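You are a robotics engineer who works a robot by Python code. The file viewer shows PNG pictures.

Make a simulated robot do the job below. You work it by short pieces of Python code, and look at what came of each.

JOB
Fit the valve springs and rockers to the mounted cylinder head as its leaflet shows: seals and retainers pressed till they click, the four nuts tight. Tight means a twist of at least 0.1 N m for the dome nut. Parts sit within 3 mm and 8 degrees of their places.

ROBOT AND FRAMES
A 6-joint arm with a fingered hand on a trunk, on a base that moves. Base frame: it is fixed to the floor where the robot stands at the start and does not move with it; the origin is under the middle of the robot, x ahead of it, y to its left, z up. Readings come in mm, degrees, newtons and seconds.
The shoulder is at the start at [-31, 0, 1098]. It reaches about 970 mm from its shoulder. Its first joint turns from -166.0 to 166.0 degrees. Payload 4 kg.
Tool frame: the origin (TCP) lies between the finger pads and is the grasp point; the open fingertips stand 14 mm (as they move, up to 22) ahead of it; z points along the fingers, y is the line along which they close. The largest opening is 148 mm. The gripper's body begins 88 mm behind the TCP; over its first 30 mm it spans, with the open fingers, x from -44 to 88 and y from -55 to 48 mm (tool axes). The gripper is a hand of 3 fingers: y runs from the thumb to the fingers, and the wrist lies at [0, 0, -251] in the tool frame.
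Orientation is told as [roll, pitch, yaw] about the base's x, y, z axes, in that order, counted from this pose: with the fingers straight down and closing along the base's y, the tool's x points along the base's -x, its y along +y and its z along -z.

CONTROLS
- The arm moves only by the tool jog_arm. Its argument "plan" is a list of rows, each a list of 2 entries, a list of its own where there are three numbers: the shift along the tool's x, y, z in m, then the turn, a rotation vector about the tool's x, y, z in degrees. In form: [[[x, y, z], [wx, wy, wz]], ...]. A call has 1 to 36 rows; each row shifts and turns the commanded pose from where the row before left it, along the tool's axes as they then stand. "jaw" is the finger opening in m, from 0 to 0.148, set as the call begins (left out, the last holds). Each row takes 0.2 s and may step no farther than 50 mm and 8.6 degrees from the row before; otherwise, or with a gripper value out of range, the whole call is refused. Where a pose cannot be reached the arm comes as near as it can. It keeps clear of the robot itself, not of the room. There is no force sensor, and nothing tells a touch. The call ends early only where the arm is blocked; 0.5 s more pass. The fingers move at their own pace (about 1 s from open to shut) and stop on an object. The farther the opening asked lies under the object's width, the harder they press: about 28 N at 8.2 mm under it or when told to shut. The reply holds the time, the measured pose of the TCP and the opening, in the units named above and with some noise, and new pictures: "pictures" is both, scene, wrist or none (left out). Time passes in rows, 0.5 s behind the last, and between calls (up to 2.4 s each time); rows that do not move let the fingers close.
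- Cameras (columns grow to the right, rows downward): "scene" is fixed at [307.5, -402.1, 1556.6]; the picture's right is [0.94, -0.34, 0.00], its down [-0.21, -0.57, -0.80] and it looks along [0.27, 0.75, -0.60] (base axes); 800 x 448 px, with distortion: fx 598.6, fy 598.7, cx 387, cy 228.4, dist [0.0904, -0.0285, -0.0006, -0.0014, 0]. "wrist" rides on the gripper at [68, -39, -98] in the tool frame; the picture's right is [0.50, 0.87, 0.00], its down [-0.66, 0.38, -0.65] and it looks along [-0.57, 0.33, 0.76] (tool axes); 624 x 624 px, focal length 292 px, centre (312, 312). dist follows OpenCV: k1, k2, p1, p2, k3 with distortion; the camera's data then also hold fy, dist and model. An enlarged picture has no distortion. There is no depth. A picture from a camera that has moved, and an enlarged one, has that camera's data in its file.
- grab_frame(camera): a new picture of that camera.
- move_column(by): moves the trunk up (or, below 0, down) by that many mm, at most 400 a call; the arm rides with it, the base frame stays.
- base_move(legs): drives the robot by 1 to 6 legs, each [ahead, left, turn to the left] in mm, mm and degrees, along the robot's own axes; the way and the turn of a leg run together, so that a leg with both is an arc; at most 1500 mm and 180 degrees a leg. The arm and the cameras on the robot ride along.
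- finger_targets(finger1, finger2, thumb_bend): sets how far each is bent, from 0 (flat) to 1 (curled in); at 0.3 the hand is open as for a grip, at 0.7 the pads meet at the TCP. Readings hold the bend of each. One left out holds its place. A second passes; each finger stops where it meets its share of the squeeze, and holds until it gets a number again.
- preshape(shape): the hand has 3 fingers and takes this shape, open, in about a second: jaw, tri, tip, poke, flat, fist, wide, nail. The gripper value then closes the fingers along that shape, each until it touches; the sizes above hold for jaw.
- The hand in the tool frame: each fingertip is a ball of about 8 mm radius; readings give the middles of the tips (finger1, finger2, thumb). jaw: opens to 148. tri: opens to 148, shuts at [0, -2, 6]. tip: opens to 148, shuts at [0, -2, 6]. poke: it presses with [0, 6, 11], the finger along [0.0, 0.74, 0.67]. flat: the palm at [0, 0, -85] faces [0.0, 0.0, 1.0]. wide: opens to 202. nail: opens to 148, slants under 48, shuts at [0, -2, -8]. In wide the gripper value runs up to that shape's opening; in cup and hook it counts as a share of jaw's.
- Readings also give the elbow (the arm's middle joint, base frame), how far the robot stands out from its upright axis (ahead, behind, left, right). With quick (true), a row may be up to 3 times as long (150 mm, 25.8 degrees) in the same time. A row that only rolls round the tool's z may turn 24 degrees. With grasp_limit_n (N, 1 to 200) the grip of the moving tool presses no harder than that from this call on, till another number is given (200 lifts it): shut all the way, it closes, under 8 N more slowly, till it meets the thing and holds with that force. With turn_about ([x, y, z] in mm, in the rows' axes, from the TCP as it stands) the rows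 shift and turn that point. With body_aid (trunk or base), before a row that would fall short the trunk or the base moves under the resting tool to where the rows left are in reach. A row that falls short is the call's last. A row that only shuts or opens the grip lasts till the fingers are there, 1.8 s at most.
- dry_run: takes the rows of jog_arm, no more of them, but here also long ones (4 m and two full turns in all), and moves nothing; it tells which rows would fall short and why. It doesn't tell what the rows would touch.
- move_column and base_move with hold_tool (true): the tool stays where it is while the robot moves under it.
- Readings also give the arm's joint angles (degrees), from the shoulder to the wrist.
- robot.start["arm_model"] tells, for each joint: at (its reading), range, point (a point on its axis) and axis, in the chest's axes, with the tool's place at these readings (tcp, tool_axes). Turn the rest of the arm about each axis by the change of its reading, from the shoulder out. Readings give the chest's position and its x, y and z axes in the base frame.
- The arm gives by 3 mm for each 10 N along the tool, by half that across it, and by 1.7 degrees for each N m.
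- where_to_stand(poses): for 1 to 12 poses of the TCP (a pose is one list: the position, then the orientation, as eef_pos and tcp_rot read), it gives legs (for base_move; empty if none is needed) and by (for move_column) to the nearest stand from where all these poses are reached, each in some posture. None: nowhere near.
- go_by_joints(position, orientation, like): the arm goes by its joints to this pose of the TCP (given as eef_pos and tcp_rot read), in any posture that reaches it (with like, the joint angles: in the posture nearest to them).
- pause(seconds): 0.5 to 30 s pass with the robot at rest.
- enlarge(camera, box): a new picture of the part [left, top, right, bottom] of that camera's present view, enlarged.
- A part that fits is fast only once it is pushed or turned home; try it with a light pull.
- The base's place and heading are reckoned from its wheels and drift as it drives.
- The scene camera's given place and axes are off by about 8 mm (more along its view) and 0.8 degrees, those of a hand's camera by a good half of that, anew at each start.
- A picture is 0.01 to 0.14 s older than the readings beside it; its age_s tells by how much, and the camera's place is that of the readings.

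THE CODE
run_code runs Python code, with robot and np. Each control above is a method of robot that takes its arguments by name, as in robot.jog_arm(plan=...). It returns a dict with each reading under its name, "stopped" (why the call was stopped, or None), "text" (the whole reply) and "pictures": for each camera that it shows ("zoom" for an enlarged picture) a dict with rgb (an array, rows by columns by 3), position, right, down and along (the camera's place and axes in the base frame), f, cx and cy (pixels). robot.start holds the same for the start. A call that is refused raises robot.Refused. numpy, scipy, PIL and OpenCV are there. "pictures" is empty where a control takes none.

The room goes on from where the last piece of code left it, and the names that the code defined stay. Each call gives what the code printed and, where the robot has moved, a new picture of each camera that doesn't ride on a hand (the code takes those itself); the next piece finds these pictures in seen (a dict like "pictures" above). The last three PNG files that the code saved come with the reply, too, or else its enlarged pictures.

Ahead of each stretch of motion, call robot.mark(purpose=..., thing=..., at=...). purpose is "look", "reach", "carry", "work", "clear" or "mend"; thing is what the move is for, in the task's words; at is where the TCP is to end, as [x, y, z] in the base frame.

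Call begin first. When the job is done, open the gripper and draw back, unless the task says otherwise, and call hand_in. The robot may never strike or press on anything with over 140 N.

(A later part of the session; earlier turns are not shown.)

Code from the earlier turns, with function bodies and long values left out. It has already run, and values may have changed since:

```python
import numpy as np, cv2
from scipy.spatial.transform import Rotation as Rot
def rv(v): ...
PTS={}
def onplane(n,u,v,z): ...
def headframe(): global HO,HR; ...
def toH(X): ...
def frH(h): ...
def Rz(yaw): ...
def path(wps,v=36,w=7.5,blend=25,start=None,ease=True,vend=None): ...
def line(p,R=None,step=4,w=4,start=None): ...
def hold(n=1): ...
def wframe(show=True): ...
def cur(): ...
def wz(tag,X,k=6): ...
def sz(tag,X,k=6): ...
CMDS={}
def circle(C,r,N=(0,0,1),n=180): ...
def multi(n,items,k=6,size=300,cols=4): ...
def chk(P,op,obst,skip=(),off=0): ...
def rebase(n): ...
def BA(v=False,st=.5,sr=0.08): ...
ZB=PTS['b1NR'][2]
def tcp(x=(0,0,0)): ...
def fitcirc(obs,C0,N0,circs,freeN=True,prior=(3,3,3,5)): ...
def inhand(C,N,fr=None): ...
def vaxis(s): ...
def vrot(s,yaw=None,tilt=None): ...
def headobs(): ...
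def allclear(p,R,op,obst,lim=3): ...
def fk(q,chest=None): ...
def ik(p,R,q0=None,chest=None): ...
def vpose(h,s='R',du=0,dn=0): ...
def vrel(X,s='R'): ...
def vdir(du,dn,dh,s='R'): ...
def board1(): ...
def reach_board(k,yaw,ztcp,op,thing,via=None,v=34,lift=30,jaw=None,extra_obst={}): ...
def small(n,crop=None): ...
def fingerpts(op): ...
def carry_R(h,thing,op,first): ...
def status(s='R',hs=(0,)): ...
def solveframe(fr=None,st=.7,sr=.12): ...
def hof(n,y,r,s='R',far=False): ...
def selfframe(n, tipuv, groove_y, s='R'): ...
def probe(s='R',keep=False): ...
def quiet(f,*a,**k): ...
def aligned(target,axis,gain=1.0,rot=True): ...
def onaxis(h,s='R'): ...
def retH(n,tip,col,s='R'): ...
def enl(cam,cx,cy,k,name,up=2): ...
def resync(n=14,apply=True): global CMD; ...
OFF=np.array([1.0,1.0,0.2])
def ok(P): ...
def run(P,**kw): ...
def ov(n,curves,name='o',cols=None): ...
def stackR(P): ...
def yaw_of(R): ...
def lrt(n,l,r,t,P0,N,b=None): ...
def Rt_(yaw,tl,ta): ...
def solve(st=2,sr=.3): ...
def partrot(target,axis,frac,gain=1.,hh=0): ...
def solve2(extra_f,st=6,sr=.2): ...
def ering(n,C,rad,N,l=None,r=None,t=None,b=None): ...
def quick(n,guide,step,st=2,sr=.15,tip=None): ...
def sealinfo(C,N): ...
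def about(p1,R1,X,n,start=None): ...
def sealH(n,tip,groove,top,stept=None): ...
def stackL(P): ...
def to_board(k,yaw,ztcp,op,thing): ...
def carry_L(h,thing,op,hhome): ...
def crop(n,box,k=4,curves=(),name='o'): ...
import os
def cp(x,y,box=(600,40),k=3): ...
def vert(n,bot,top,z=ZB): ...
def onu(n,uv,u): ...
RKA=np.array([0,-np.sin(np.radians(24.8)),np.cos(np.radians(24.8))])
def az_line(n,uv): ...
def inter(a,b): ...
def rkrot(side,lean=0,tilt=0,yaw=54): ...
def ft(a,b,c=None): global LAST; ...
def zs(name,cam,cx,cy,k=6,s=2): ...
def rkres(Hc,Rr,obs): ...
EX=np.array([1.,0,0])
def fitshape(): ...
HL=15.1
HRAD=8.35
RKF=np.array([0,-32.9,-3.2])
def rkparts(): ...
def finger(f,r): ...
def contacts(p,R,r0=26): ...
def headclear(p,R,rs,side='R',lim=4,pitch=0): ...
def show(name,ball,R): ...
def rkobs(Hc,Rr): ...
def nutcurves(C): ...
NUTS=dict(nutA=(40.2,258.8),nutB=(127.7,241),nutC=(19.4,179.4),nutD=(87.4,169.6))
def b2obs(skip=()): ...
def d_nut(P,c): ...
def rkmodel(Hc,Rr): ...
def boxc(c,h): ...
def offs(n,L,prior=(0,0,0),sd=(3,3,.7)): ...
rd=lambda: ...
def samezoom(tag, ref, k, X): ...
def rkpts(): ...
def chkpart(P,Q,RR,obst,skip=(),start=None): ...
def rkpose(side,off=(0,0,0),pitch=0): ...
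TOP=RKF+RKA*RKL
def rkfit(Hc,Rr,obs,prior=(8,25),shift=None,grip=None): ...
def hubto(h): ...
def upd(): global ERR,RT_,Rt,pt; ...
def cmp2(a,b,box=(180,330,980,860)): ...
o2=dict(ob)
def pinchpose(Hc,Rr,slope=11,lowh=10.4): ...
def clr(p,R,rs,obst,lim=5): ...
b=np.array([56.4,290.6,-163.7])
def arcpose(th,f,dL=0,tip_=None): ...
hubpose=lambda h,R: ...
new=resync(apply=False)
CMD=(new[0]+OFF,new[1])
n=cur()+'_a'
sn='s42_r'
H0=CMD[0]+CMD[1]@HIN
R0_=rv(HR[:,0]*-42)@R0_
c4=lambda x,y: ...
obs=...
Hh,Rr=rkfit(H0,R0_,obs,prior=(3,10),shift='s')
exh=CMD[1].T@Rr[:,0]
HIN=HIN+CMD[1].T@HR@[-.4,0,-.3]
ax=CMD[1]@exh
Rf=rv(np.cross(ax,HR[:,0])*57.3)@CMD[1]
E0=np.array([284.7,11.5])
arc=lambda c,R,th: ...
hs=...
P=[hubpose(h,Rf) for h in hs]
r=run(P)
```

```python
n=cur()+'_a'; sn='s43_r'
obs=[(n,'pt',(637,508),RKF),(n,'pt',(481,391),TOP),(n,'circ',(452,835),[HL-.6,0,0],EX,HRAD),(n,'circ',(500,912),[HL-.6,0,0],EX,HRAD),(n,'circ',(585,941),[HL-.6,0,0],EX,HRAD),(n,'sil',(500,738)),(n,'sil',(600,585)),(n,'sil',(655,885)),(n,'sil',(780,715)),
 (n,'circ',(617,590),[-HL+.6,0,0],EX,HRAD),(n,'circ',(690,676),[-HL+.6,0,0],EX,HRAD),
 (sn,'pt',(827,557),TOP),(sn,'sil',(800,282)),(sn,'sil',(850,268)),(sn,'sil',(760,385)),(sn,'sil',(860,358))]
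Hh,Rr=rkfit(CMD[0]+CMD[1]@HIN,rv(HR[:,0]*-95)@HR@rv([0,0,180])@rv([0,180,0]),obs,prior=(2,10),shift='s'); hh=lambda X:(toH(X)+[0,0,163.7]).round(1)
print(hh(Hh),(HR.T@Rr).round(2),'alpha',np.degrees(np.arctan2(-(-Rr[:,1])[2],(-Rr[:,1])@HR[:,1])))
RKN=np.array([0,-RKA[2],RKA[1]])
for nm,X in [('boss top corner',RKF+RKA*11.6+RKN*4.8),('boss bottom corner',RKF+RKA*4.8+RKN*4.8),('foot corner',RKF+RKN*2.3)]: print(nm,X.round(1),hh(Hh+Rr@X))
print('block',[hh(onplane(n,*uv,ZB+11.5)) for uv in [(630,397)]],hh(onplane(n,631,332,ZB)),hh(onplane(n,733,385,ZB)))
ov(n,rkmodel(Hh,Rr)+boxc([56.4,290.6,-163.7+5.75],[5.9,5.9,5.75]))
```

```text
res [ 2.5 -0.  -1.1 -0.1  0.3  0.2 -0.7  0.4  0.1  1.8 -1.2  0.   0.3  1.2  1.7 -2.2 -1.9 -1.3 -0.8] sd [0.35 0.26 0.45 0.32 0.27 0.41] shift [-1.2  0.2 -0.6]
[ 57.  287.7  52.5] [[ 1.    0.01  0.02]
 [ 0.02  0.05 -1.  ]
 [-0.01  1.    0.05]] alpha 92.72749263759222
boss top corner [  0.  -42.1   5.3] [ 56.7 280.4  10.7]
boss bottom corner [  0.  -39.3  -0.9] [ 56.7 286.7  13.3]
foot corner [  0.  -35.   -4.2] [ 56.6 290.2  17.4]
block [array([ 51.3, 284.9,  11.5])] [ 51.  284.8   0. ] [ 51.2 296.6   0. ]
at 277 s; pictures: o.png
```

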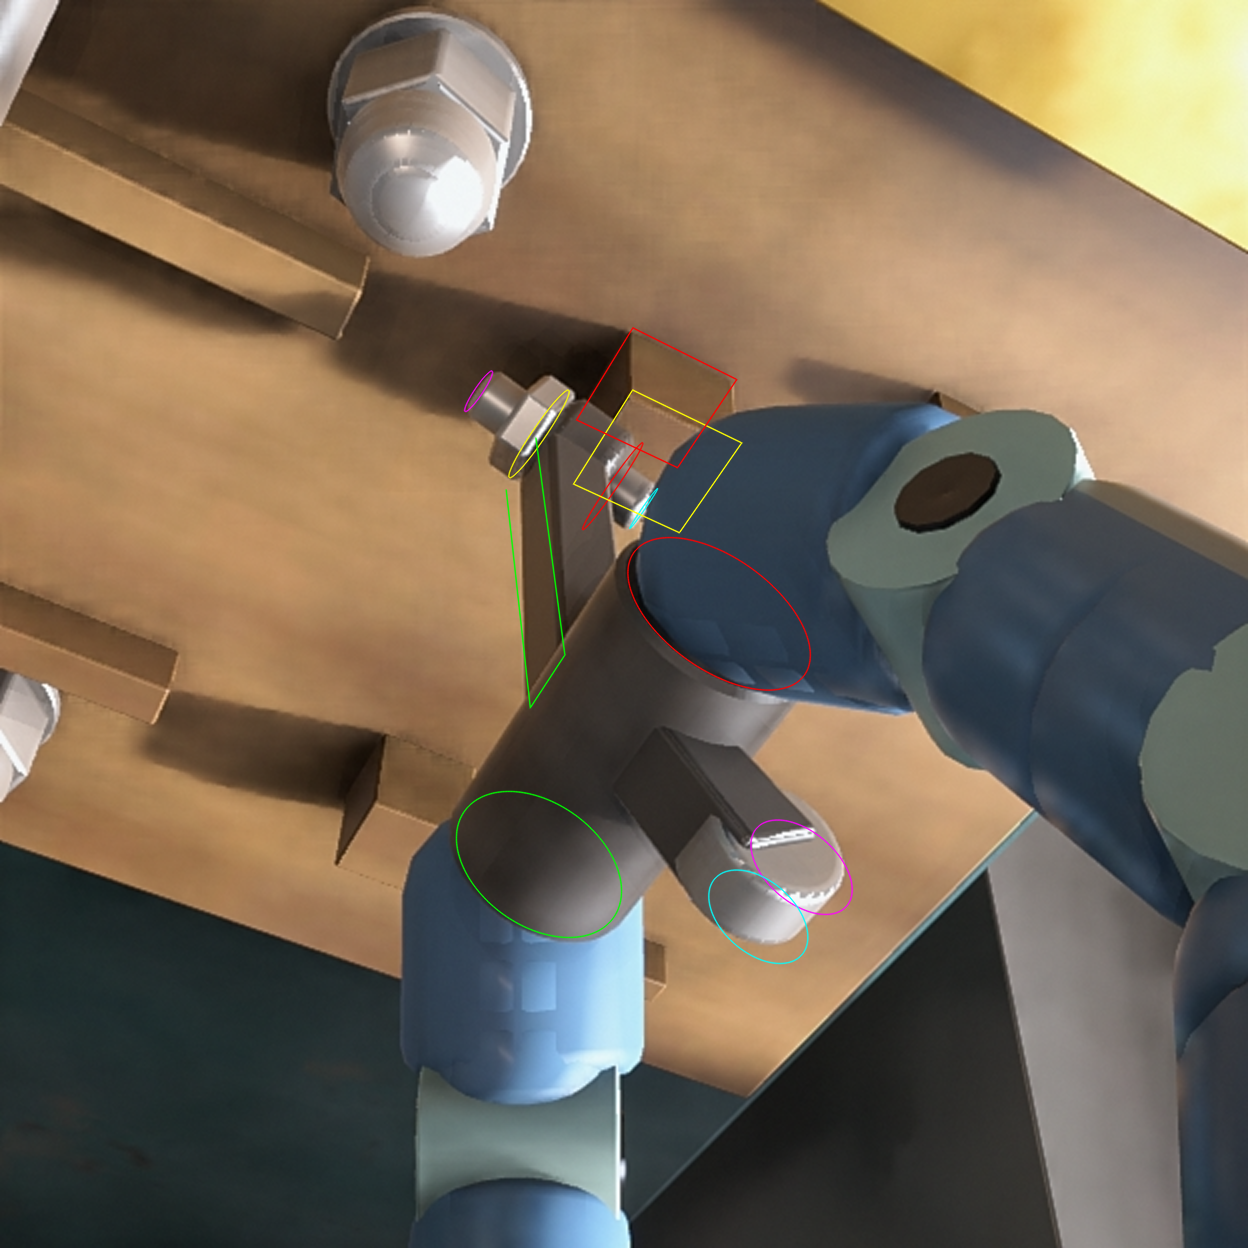

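```python
hs=[arc(E0,40.3,t) for t in (101,107,113,118)]+[arc((286.7,11.5),39.2,t) for t in (122,129,136,143)]+[[56.4,321,30],[56.4,322.8,25],[56.4,323.5,20.5],[56.4,323.8,17.3],[56.4,323.8,15.2]]
P=[hubpose(h,Rf) for h in hs]
for p,R in P[::4]: print(hh(p+R@HIN),clr(p,R,[19,26,51],o2,5))
r=run(P); print(r['bend'],r['fingertips'],rd()); wframe(False); wz('a',tcp([-3,-5,10]),3.); sz('r',frH([56,300,-145]),6)
```

```text
[ 56.4 292.4  51.1] []
[ 56.4 307.5  44.7] []
[ 56.4 321.   30. ] []
[ 56.4 323.8  15.2] ['hubblk1-1 f0.3 3.0', 'hubblk1+1 f1.3 3.9', 'nutA f2.0 -2.8', 'bar1 f2.3 3.9']
t 279.7 pos [632.  646.9 841.4] rot [0.4, -2.7, 6.7] grip 48.3 | meas-cmd (tool) [ 0.97 -1.51  1.21] [0.17 0.07 0.01] stopped None
[0.65, 0.6, 0.47] [[14.8, 9.3, 6.8], [-22.9, 11.9, 8.4], [-0.2, -51.2, 6.0]] [ 0.28 -0.6  -1.07]
frame w124
s44_r
at 280 s; pictures: scene, w124_a.png, s44_r.png
```

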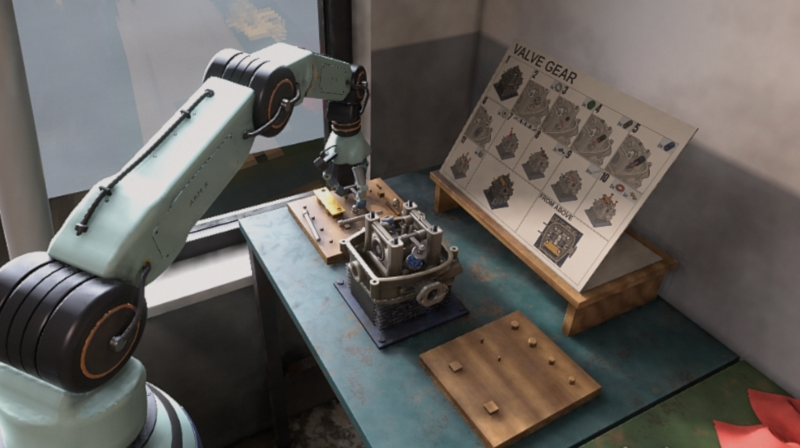

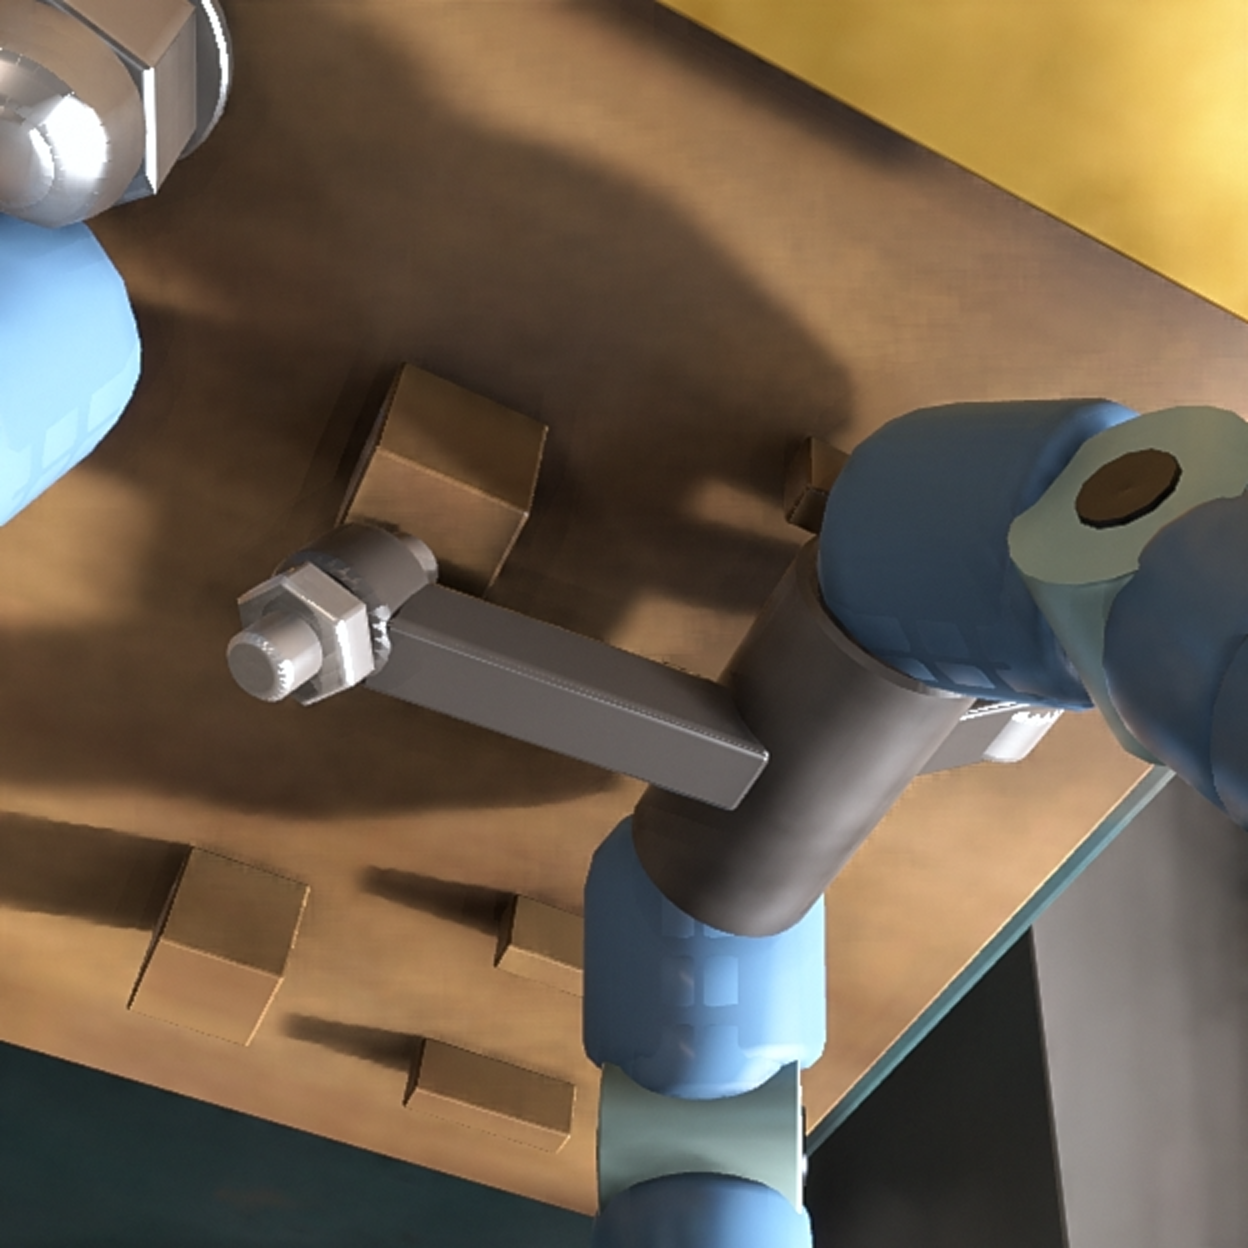

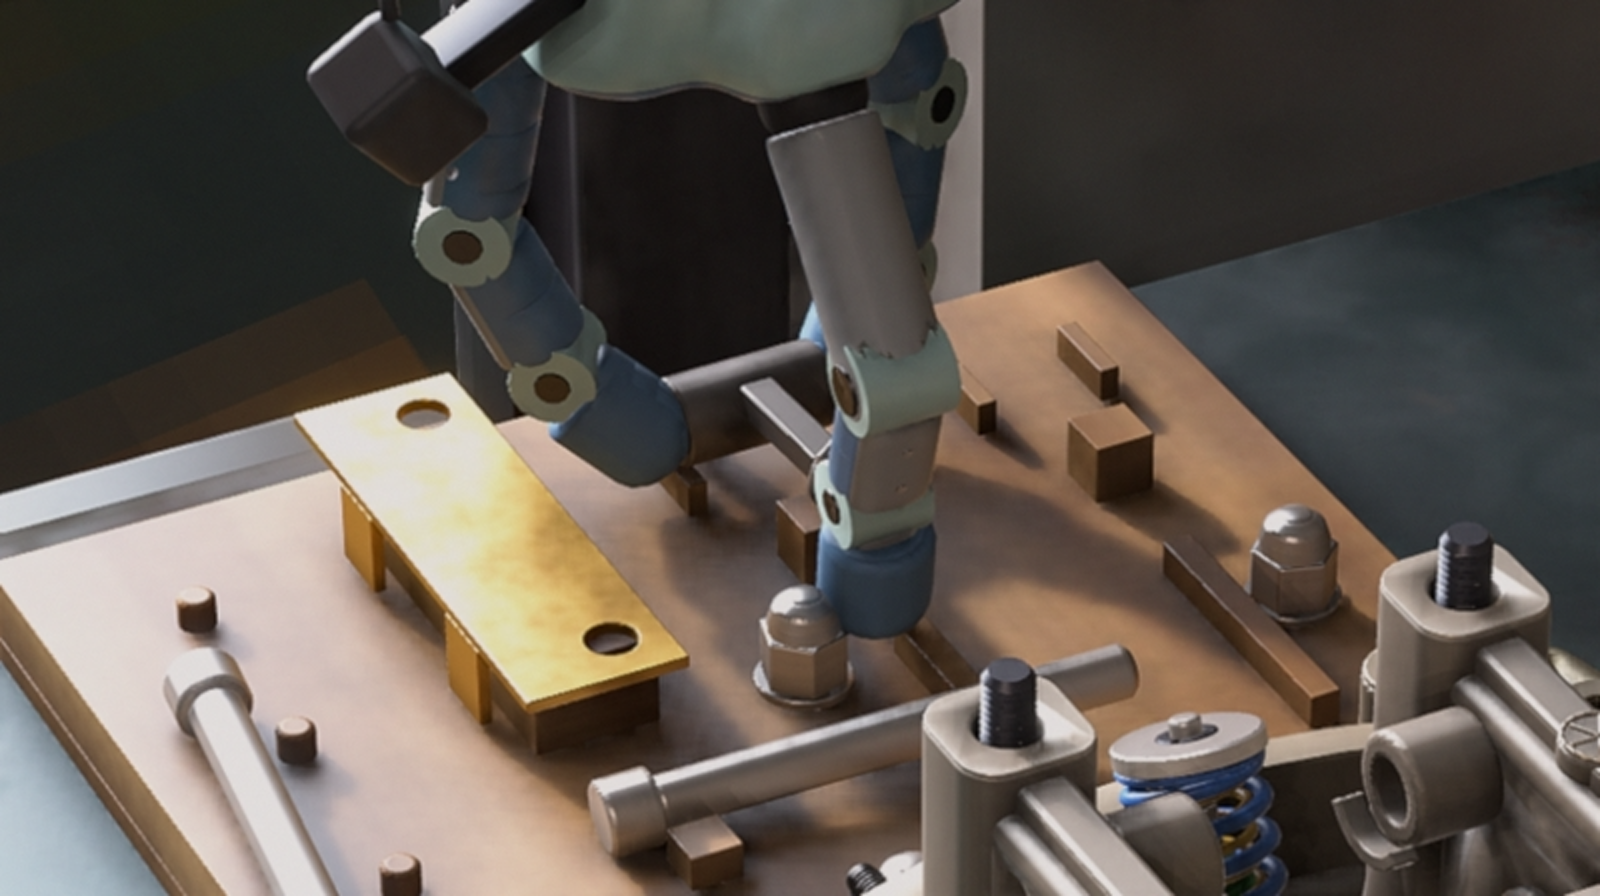

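```python
n=cur()+'_a'; sn='s44_r'
e=offs(n,[(frH(b+[-5.4,-5.8,11.5]),(375,448)),(frH(b+[-5.4,5.9,11.5]),(530,515)),(frH(b+[-5.4,-5.8,0]),(405,364)),(frH(b+[-5.4,5.9,0]),(548,426)),(frH(b+[54.4,-5.8,0]),(191,847)),(frH(b+[66,5.9,11.5]),(248,1045))],prior=rd(),sd=(2,2,1))
obs=[(n,'pt',(254,665),TOP),(n,'pt',(768,754),[-3.1,-4.1,6.6]),(n,'pt',(734,809),[3.1,-4.1,6.6]),(n,'circ',(634,832),[HL-.6,0,0],EX,HRAD),(n,'circ',(680,906),[HL-.6,0,0],EX,HRAD),(n,'circ',(762,936),[HL-.6,0,0],EX,HRAD),(n,'sil',(770,595)),(n,'sil',(860,845)),(n,'sil',(960,718)),
 (n,'circ',(803,590),[-HL+.6,0,0],EX,HRAD),(n,'circ',(870,672),[-HL+.6,0,0],EX,HRAD)]
Hh,Rr=rkfit(CMD[0]+CMD[1]@HIN,HR,obs,prior=(1.,10)); print(hh(Hh+e),np.degrees(Rot.from_matrix(HR.T@Rr).as_rotvec()),'foot',hh(Hh+e+Rr@RKF))
crop(sn,(620,320,940,560),4,rkmodel(frH([56.0,323.5,-149]),HR),'o2')
```

```text
hand offset [ 0.75 -0.25 -0.87] res [ 1. -0.  0. -1. -1. -1. -0.  2.  0.  0. -1.  0.]
res [-0.4 -0.4  2.2  0.3  1.1 -0.7  0.5  0.5 -0.3  0.7  0.5  0.4  1.8  0.2] sd [0.31 0.21 0.34 0.53 0.62 0.46] shift [0. 0. 0.]
[ 58.  323.1  15.1] [0.57 0.41 1.16] foot [ 58.6 290.3  11.6]
at 280 s; pictures: o2.png
```

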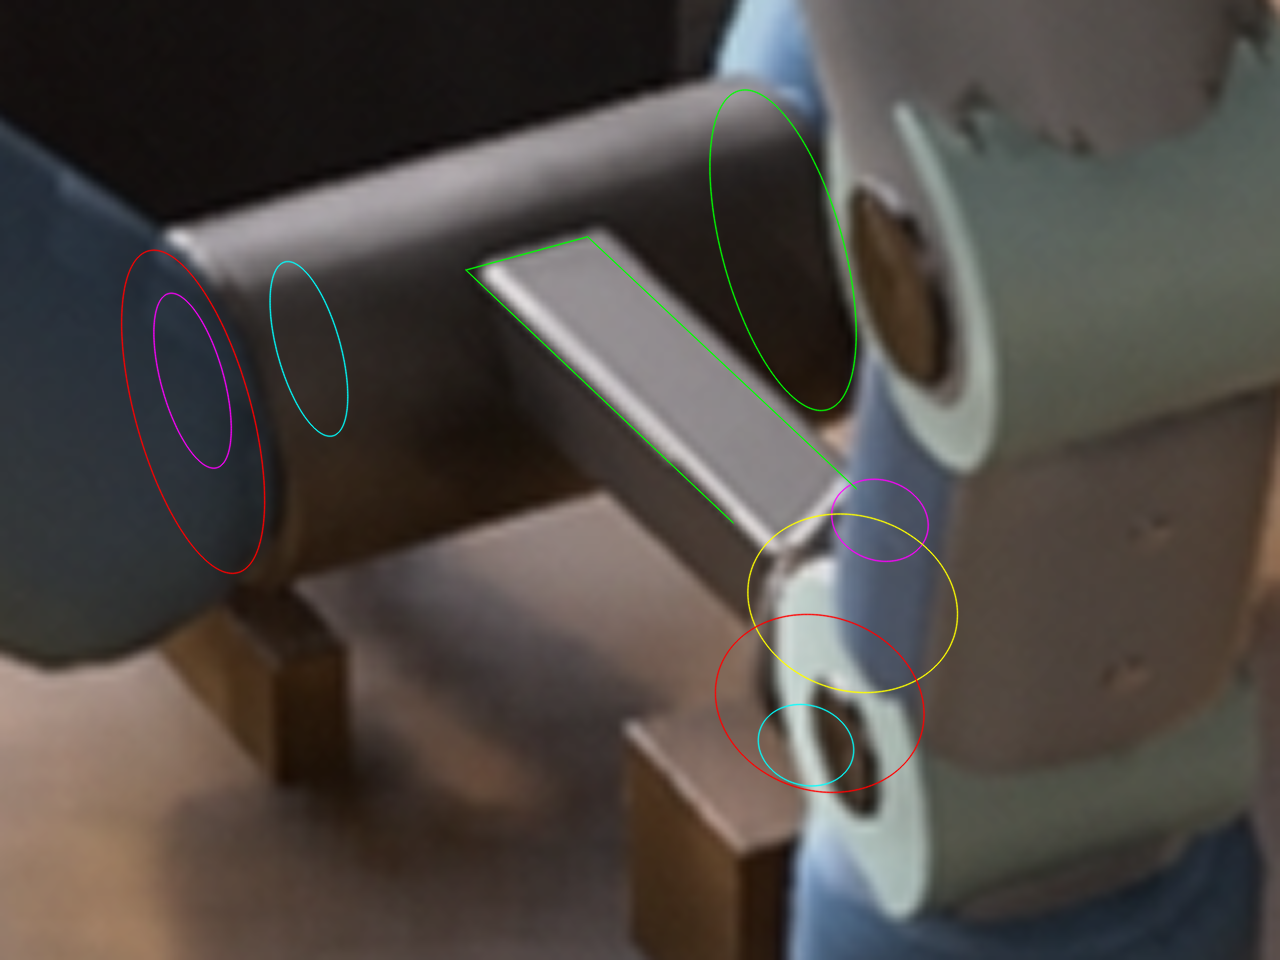

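```python
r=robot.finger_targets(finger1=0.565,finger2=0.555); LAST=r; print(r['bend'],r['fingertips'],rd()); wframe(False); wz('a',tcp([-3,-5,10]),3.); sz('r',frH([56,300,-145]),6)
```

```text
[0.57, 0.55, 0.47] [[26.3, 16.1, 6.5], [-29.9, 16.1, 7.3], [-0.2, -51.2, 6.0]] [ 0.28 -0.7  -1.37]
frame w125
s45_r
at 281 s; pictures: scene, w125_a.png, s45_r.png
```

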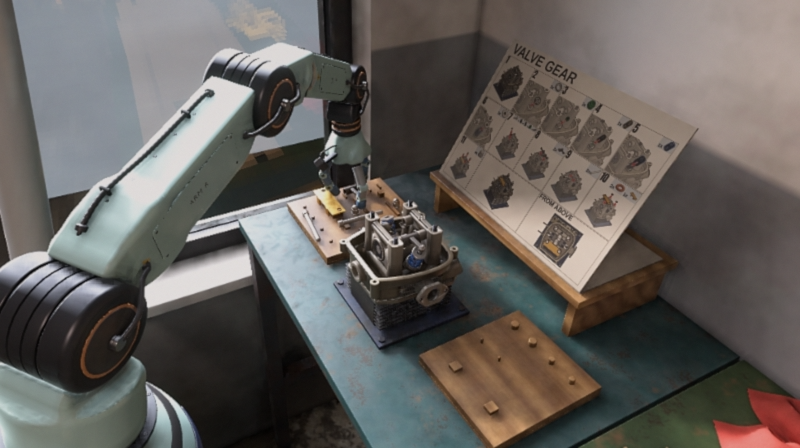

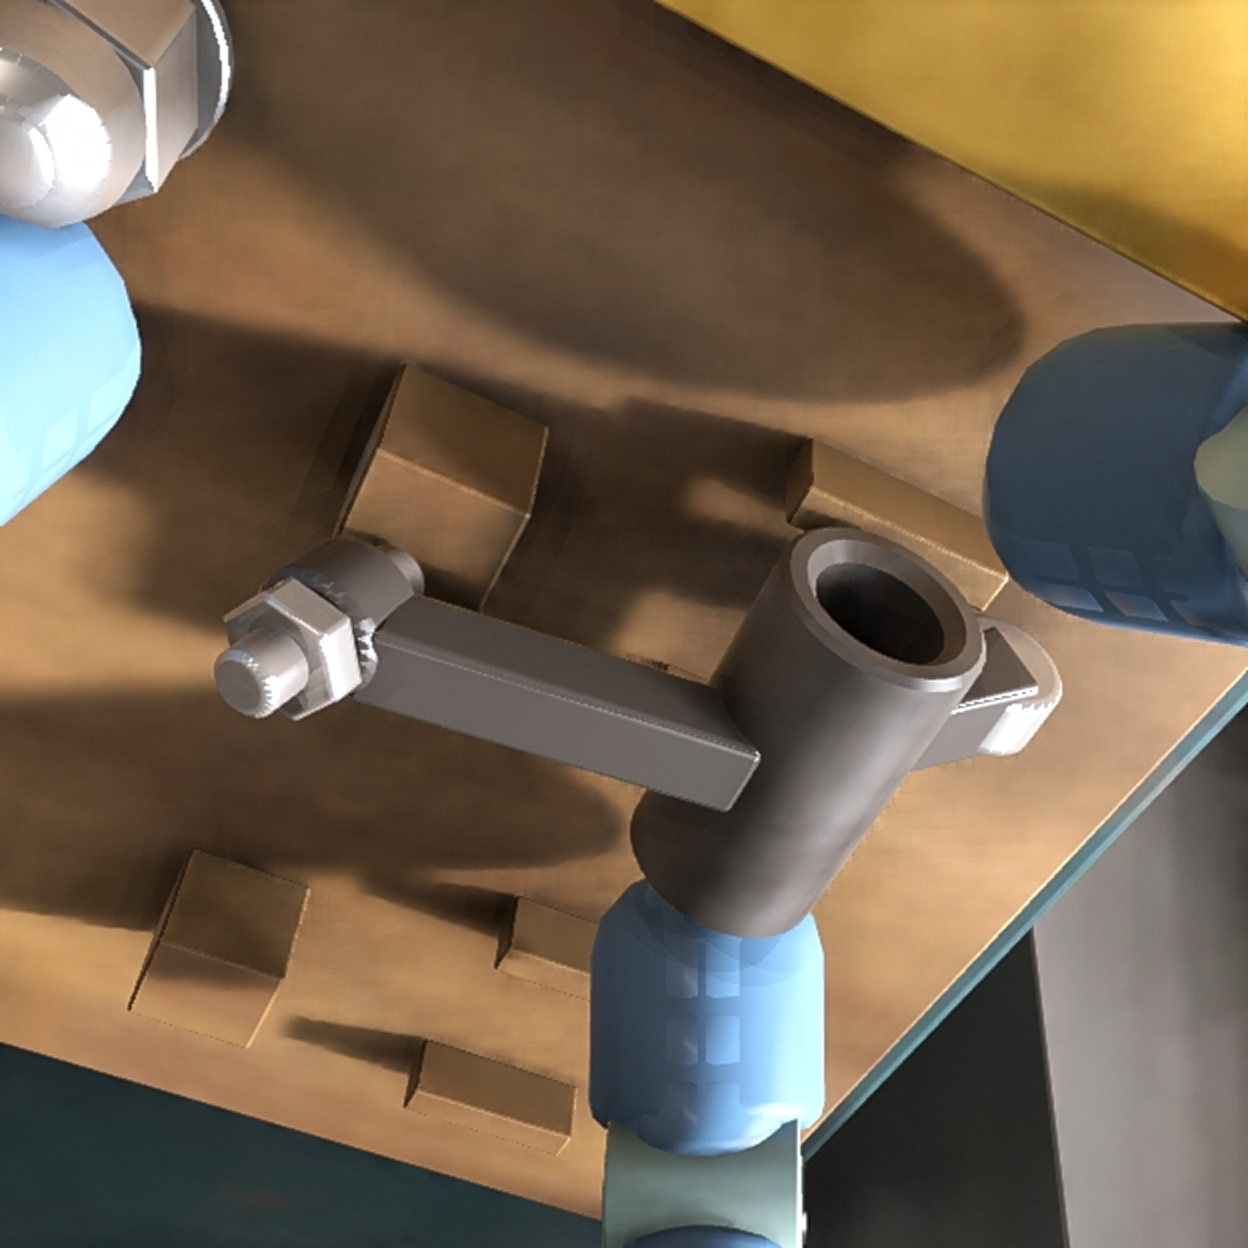

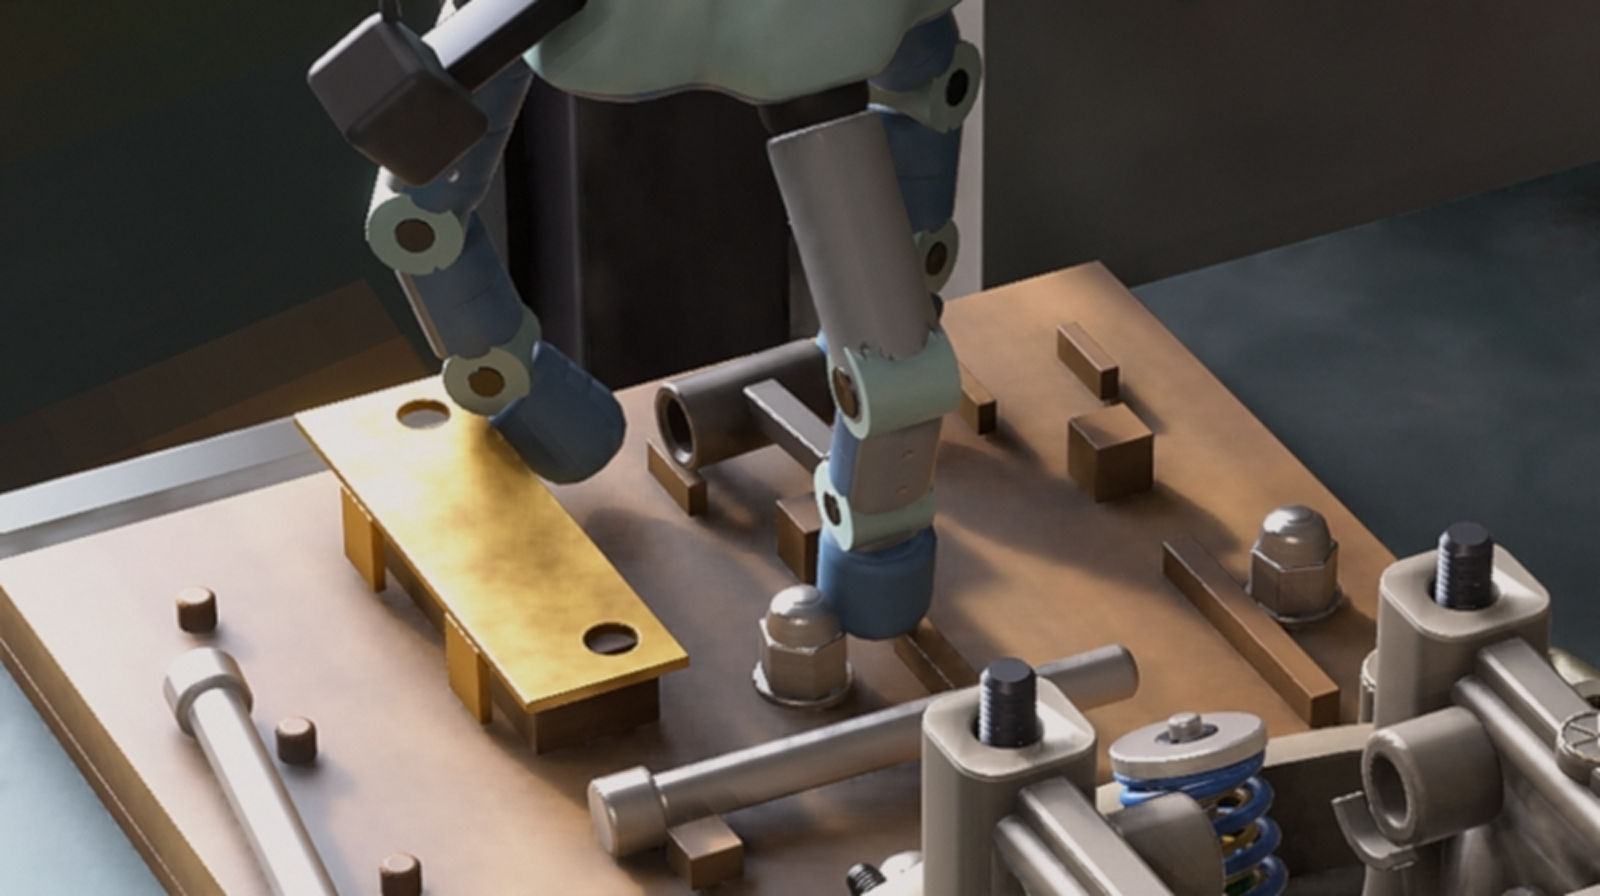

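```python
n=cur()+'_a'
obs=[(n,'pt',(241,682),TOP),(n,'pt',(760,756),[-3.1,-4.1,6.6]),(n,'pt',(728,810),[3.1,-4.1,6.6]),(n,'pt',(887,604),[-HL,0,0]),(n,'circ',(631,832),[HL-.6,0,0],EX,HRAD),(n,'circ',(678,908),[HL-.6,0,0],EX,HRAD),(n,'circ',(757,938),[HL-.6,0,0],EX,HRAD),(n,'sil',(765,590)),(n,'sil',(855,845)),(n,'sil',(950,715))]
Hh,Rr=rkfit(Hh,Rr,obs,prior=(1.,4)); Hk=Hh+e; Rk=Rr; print(hh(Hk),np.degrees(Rot.from_matrix(HR.T@Rr).as_rotvec()),'foot',hh(Hk+Rr@RKF))
print('nutA',hh(onplane('s45_r',803,678,ZB+1.2)),hh(onplane('s43_r',781,678,ZB+1.2)))
NUTS['nutA']=tuple(np.array(NUTS['nutA'])+(toH(onplane('s45_r',803,678,ZB+1.2))-toH(onplane('s43_r',781,678,ZB+1.2)))[:2]); o2.update(b2obs()); o2['rk1']=rkobs(Hk,Rk)
yk=np.degrees(Rot.from_matrix(HR.T@Rk).as_rotvec())[2]; Rk=HR@rv([0,0,yk]); Rg=Rk@rv([24.8,0,0])@Rz(0); pg=Hk+Rk@(RKF+RKA*9.5)-Rg@[0,0,6]; ph=pg-Rg@[0,0,20]
print(allclear(pg,Rg,23,o2,5))
robot.mark(purpose='reach',thing='first rocker',at=pg.round().tolist())
p1=CMD[0]+HR@[0.5,-2,24]; r=run(line(p1,CMD[1],step=8))
P=path([(ph,Rg)],v=12,w=6); chk(P,20,o2); r=run(P,jaw=0.020,grasp_limit_n=10); print(r['shape'],r['fingertips'],rd()); wframe(False); wz('a',Hk+Rk@[0,-25,5],3.5)
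```

```text
res [-0.5 -0.3  1.4  0.3  0.8 -0.1 -0.4  0.9 -0.1  0.6 -0.6 -0.6  0.   0.5] sd [0.3  0.2  0.33 0.56 0.74 0.47] shift [0. 0. 0.]
[ 58.4 322.8  15. ] [0.68 0.76 3.4 ] foot [ 60.3 289.9  11.4]
nutA [ 35.6 256.7   1.2] [ 38.4 256.8   1.2]
['board2:f2.0 4.3', 'bar1:f2.0 1.7']
t 281.9 pos [631.9 645.8 864.6] rot [0.4, -2.8, 6.7] grip 59.0 | meas-cmd (tool) [ 1.79 -0.62  1.98] [ 0.17 -0.03  0.01] stopped None
rows 9 least clearance (1.1, 'rk1:f2.0', 3)
t 283.8 pos [644.8 612.  862.9] rot [24.6, -0.1, 11.9] grip 20.7 | meas-cmd (tool) [ 2.37 -1.11  0.31] [ 0.2  -0.06 -0.11] stopped None
jaw [[15.2, 8.9, 5.9], [-16.7, 9.2, 5.8], [0.4, -17.8, 5.9]] [-1.14 -0.35 -0.54]
frame w126
at 284 s; pictures: scene, w126_a.png
```

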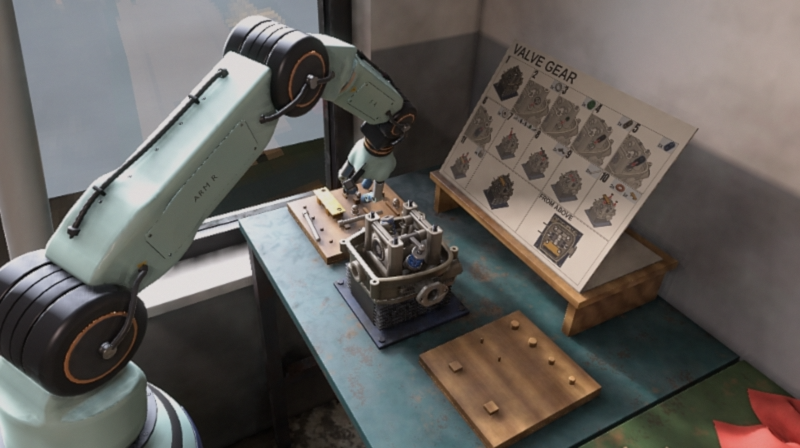

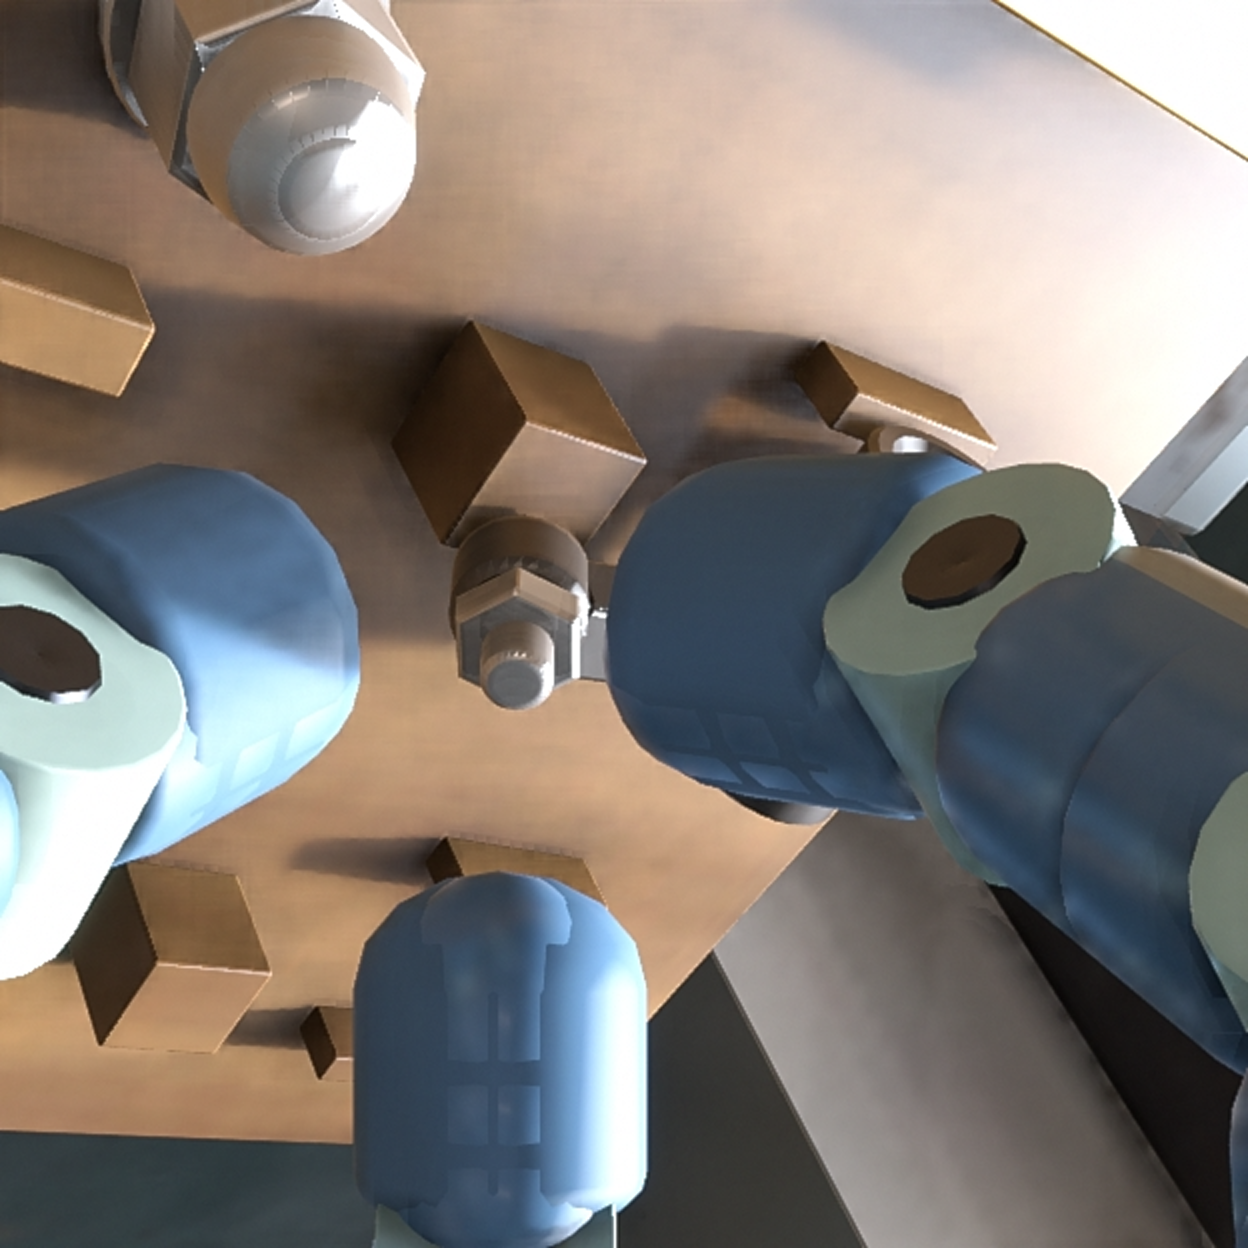

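```python
n=cur()+'_a'
e=offs(n,[(frH(b+[-5.4,-5.8,11.5]),(527,418)),(frH(b+[-5.4,5.9,11.5]),(647,461)),(frH(b+[-5.4,-5.8,0]),(473,321)),(frH(b+[6.3,-5.8,11.5]),(444,545)),(frH(b+[54.4,-5.8,11.5]),(158,962)),(frH(b+[54.4,5.9,11.5]),(271,974))],prior=rd(),sd=(2,2,1))
print('screw',hh(onplane(n,517,685,(Hk+Rk@TOP)[2]-e[2])+e),hh(Hk+Rk@TOP))
d_=onplane(n,517,685,(Hk+Rk@TOP)[2]-e[2])+e-(Hk+Rk@TOP)
pg2=pg+d_-0.6*e
r=run(line(pg2,Rg,step=5)); print(r['fingertips'],rd()); wframe(False); wz('a',Hk+Rk@[0,-25,5],3.5)
```

```text
hand offset [ 0.7  -0.28 -1.11] res [-0.  1.  2.  0. -1.  1. -2. -2. -2. -0.  2. -1.]
screw [ 61.  283.1  28.7] [ 60.8 282.1  28.7]
t 285.1 pos [644.5 621.3 844.9] rot [24.5, 0.0, 11.9] grip 20.7 | meas-cmd (tool) [ 0.67 -1.7   0.6 ] [ 0.3   0.03 -0.07] stopped None
[[15.2, 8.9, 5.9], [-16.7, 9.2, 5.8], [0.4, -17.8, 5.9]] [ 0.61 -0.4  -1.06]
frame w127
at 285 s; pictures: scene, w127_a.png
```

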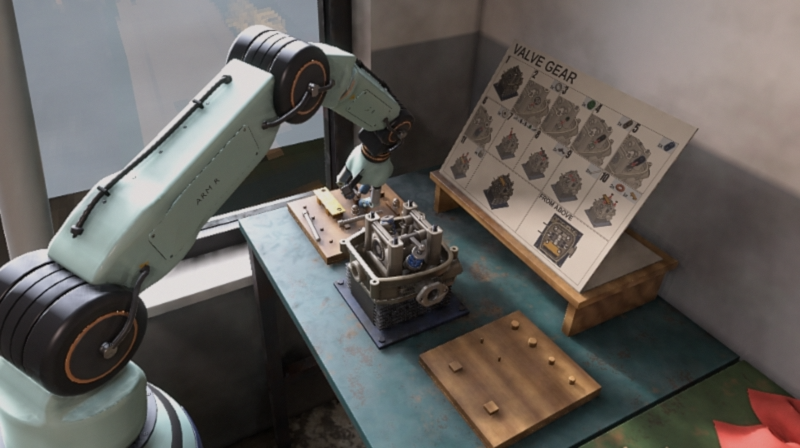

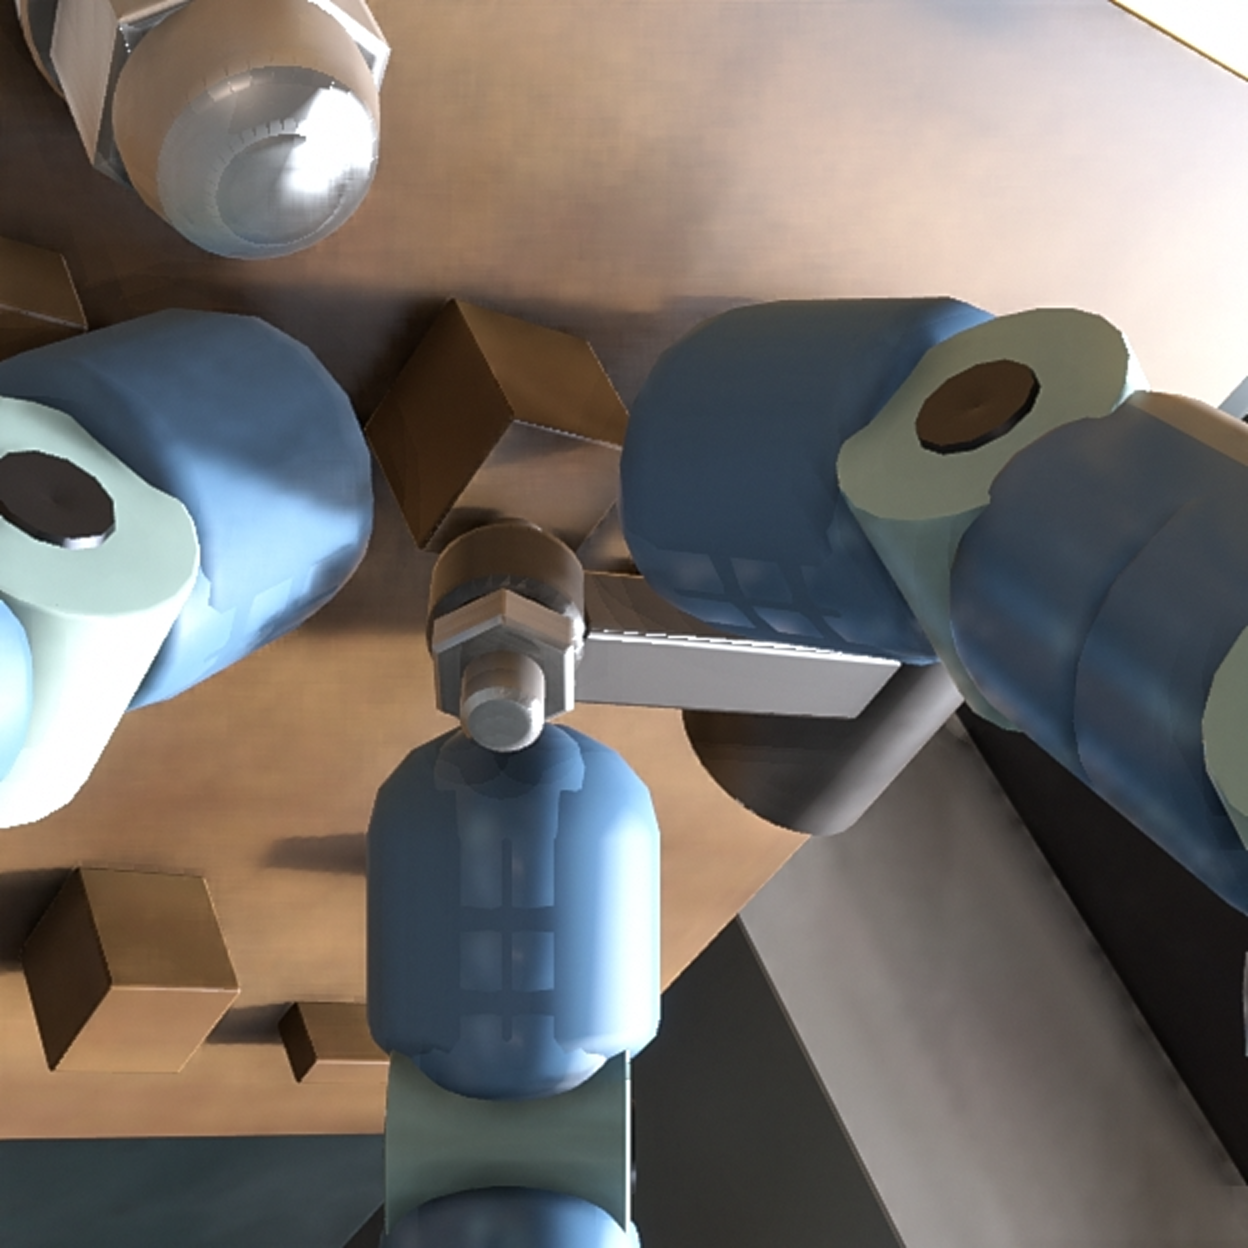

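```python
r=run(hold(1),jaw=0.0,grasp_limit_n=7); print(r['fingertips'])
robot.mark(purpose='carry',thing='first rocker',at=frH([0,62,-14]).round().tolist())
r=run(hold(1)+line(CMD[0]+[0,0,6],Rg,step=3),jaw=0.0,grasp_limit_n=14); print(r['fingertips']); wframe(False); wz('b',tcp(np.array([-3,16,12.])),6); os.remove(cur()+'_b.png'); cmp2('w111_b',cur()+'_b')
```

```text
t 286.4 pos [642.9 622.1 845.1] rot [24.6, 0.0, 11.9] grip 7.1 | meas-cmd (tool) [ 2.07 -0.61  0.88] [ 0.2   0.03 -0.07] stopped None
[[9.1, 5.9, 5.6], [-9.5, 5.4, 4.9], [-0.4, -9.3, 5.7]]
t 287.4 pos [642.8 621.5 851. ] rot [24.5, 0.0, 11.9] grip 8.1 | meas-cmd (tool) [ 2.29 -1.17  0.74] [ 0.3   0.03 -0.07] stopped None
[[8.6, 5.7, 5.7], [-9.5, 5.4, 4.9], [-0.4, -9.3, 5.7]]
frame w128
shift -27 12
at 287 s; pictures: scene, o.png
```

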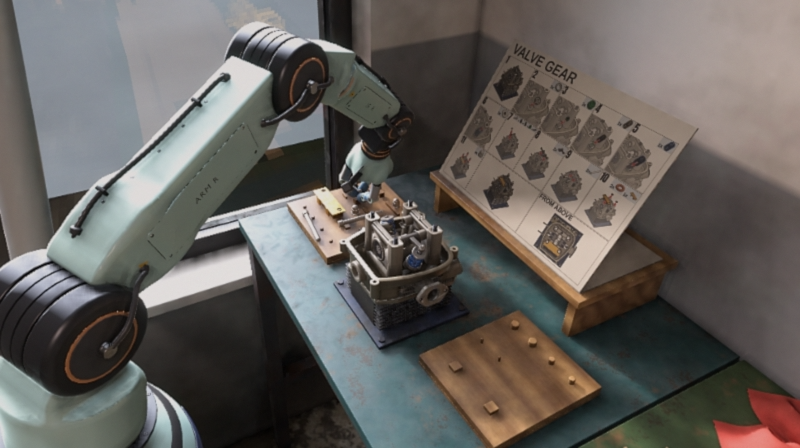

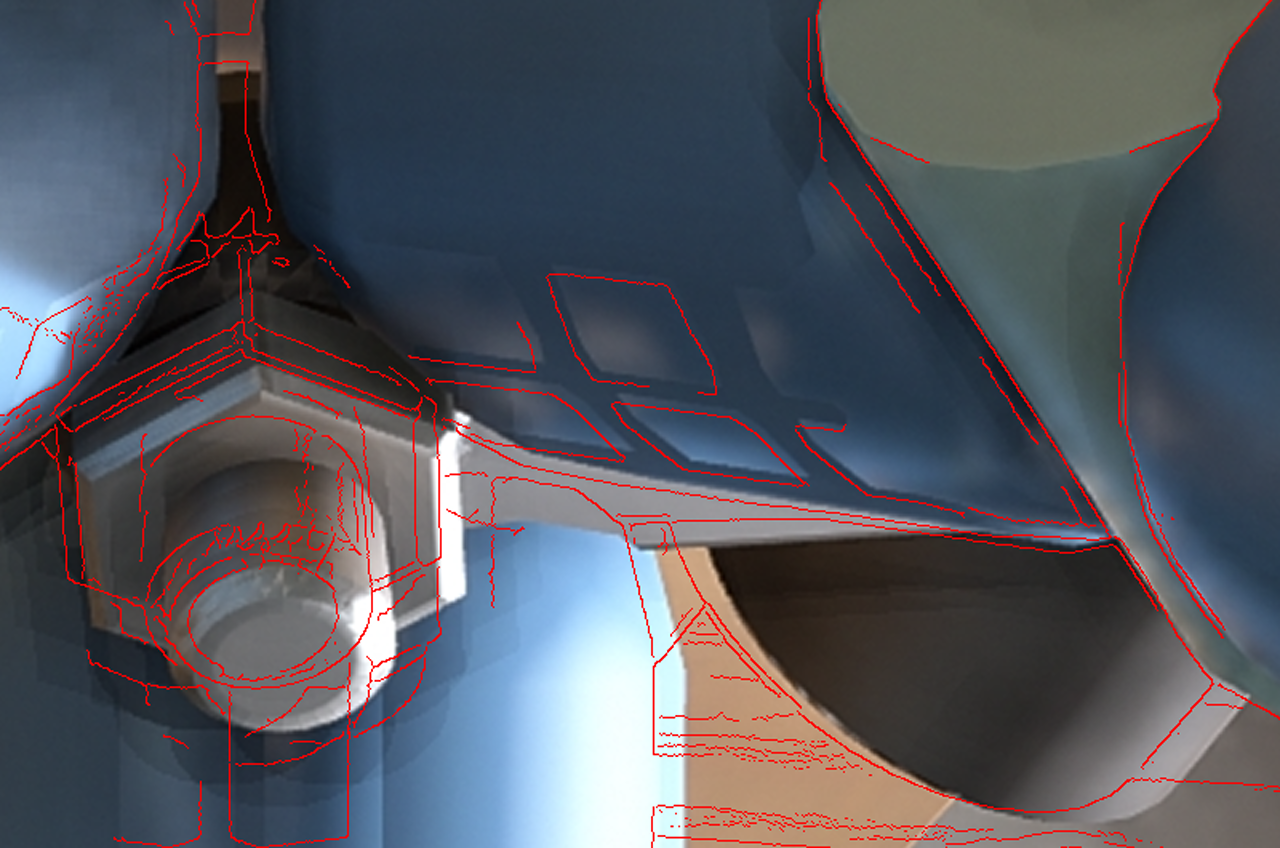

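```python
def go(P,op,obst,part=None,lim=2.,skip=(),**kw):
    a=chk(P,op,obst,skip); b_=chkpart(P[1:],part[0],part[1],obst,skip,start=P[0]) if part is not None and len(P)>1 else 99
    if min(a,b_)<lim: raise RuntimeError('too close')
    return run(P,**kw)
HIN=np.array([0.,1.1,3.6]); RIN=Rg.T@Rk@rv([-5.3,0,0]); HIN=HIN-RIN@(RKF+RKA*9.5); print(HIN)
ph,Rh=rkpose('L',(0,0,22),5.3); tl=lambda y:HR@rv([0,0,y])@rv([24.8,0,0])@Rz(0)
P=path([(CMD[0]+[0,-8,35],tl(0)),(frH([35,215,-20]),tl(-65)),(frH([12,130,32]),tl(-130)),(ph+[0,5,16],Rh),(ph,Rh)],v=28,w=8,blend=30)
o2.pop('rk1',None); Q,RR=rkpts()
r=go(P,8,o2,(HIN+Q@RIN.T,RR)); print(r['fingertips'],rd()); wframe(False); multi('wrist',[(k,PTS[k]) for k in ['studFL','studFR','studNR','studNL','star','stemL','earFR','earNR']]); wz('b',tcp(np.array([-3,16,12.])),6); sz('v',frH([0,30,-10]),6)
```

```text
[-0.   30.29 26.79]
rows 27 least clearance (7.5, 'adjblk1:f2.0', 0)
part clearance (3.0, 'studFL', 21)
t 293.3 pos [616.  394.  988.7] rot [24.9, -0.4, -171.3] grip 6.7 | meas-cmd (tool) [-1.52 -1.51  1.2 ] [-0.1  -0.25 -0.42] stopped None
[[8.2, 3.8, 6.2], [-8.7, 7.8, 5.4], [0.4, -9.2, 4.6]] [-0.63  1.64 -1.52]
frame w129
s46_v
at 293 s; pictures: scene, multi.png, w129_b.png, s46_v.png
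```

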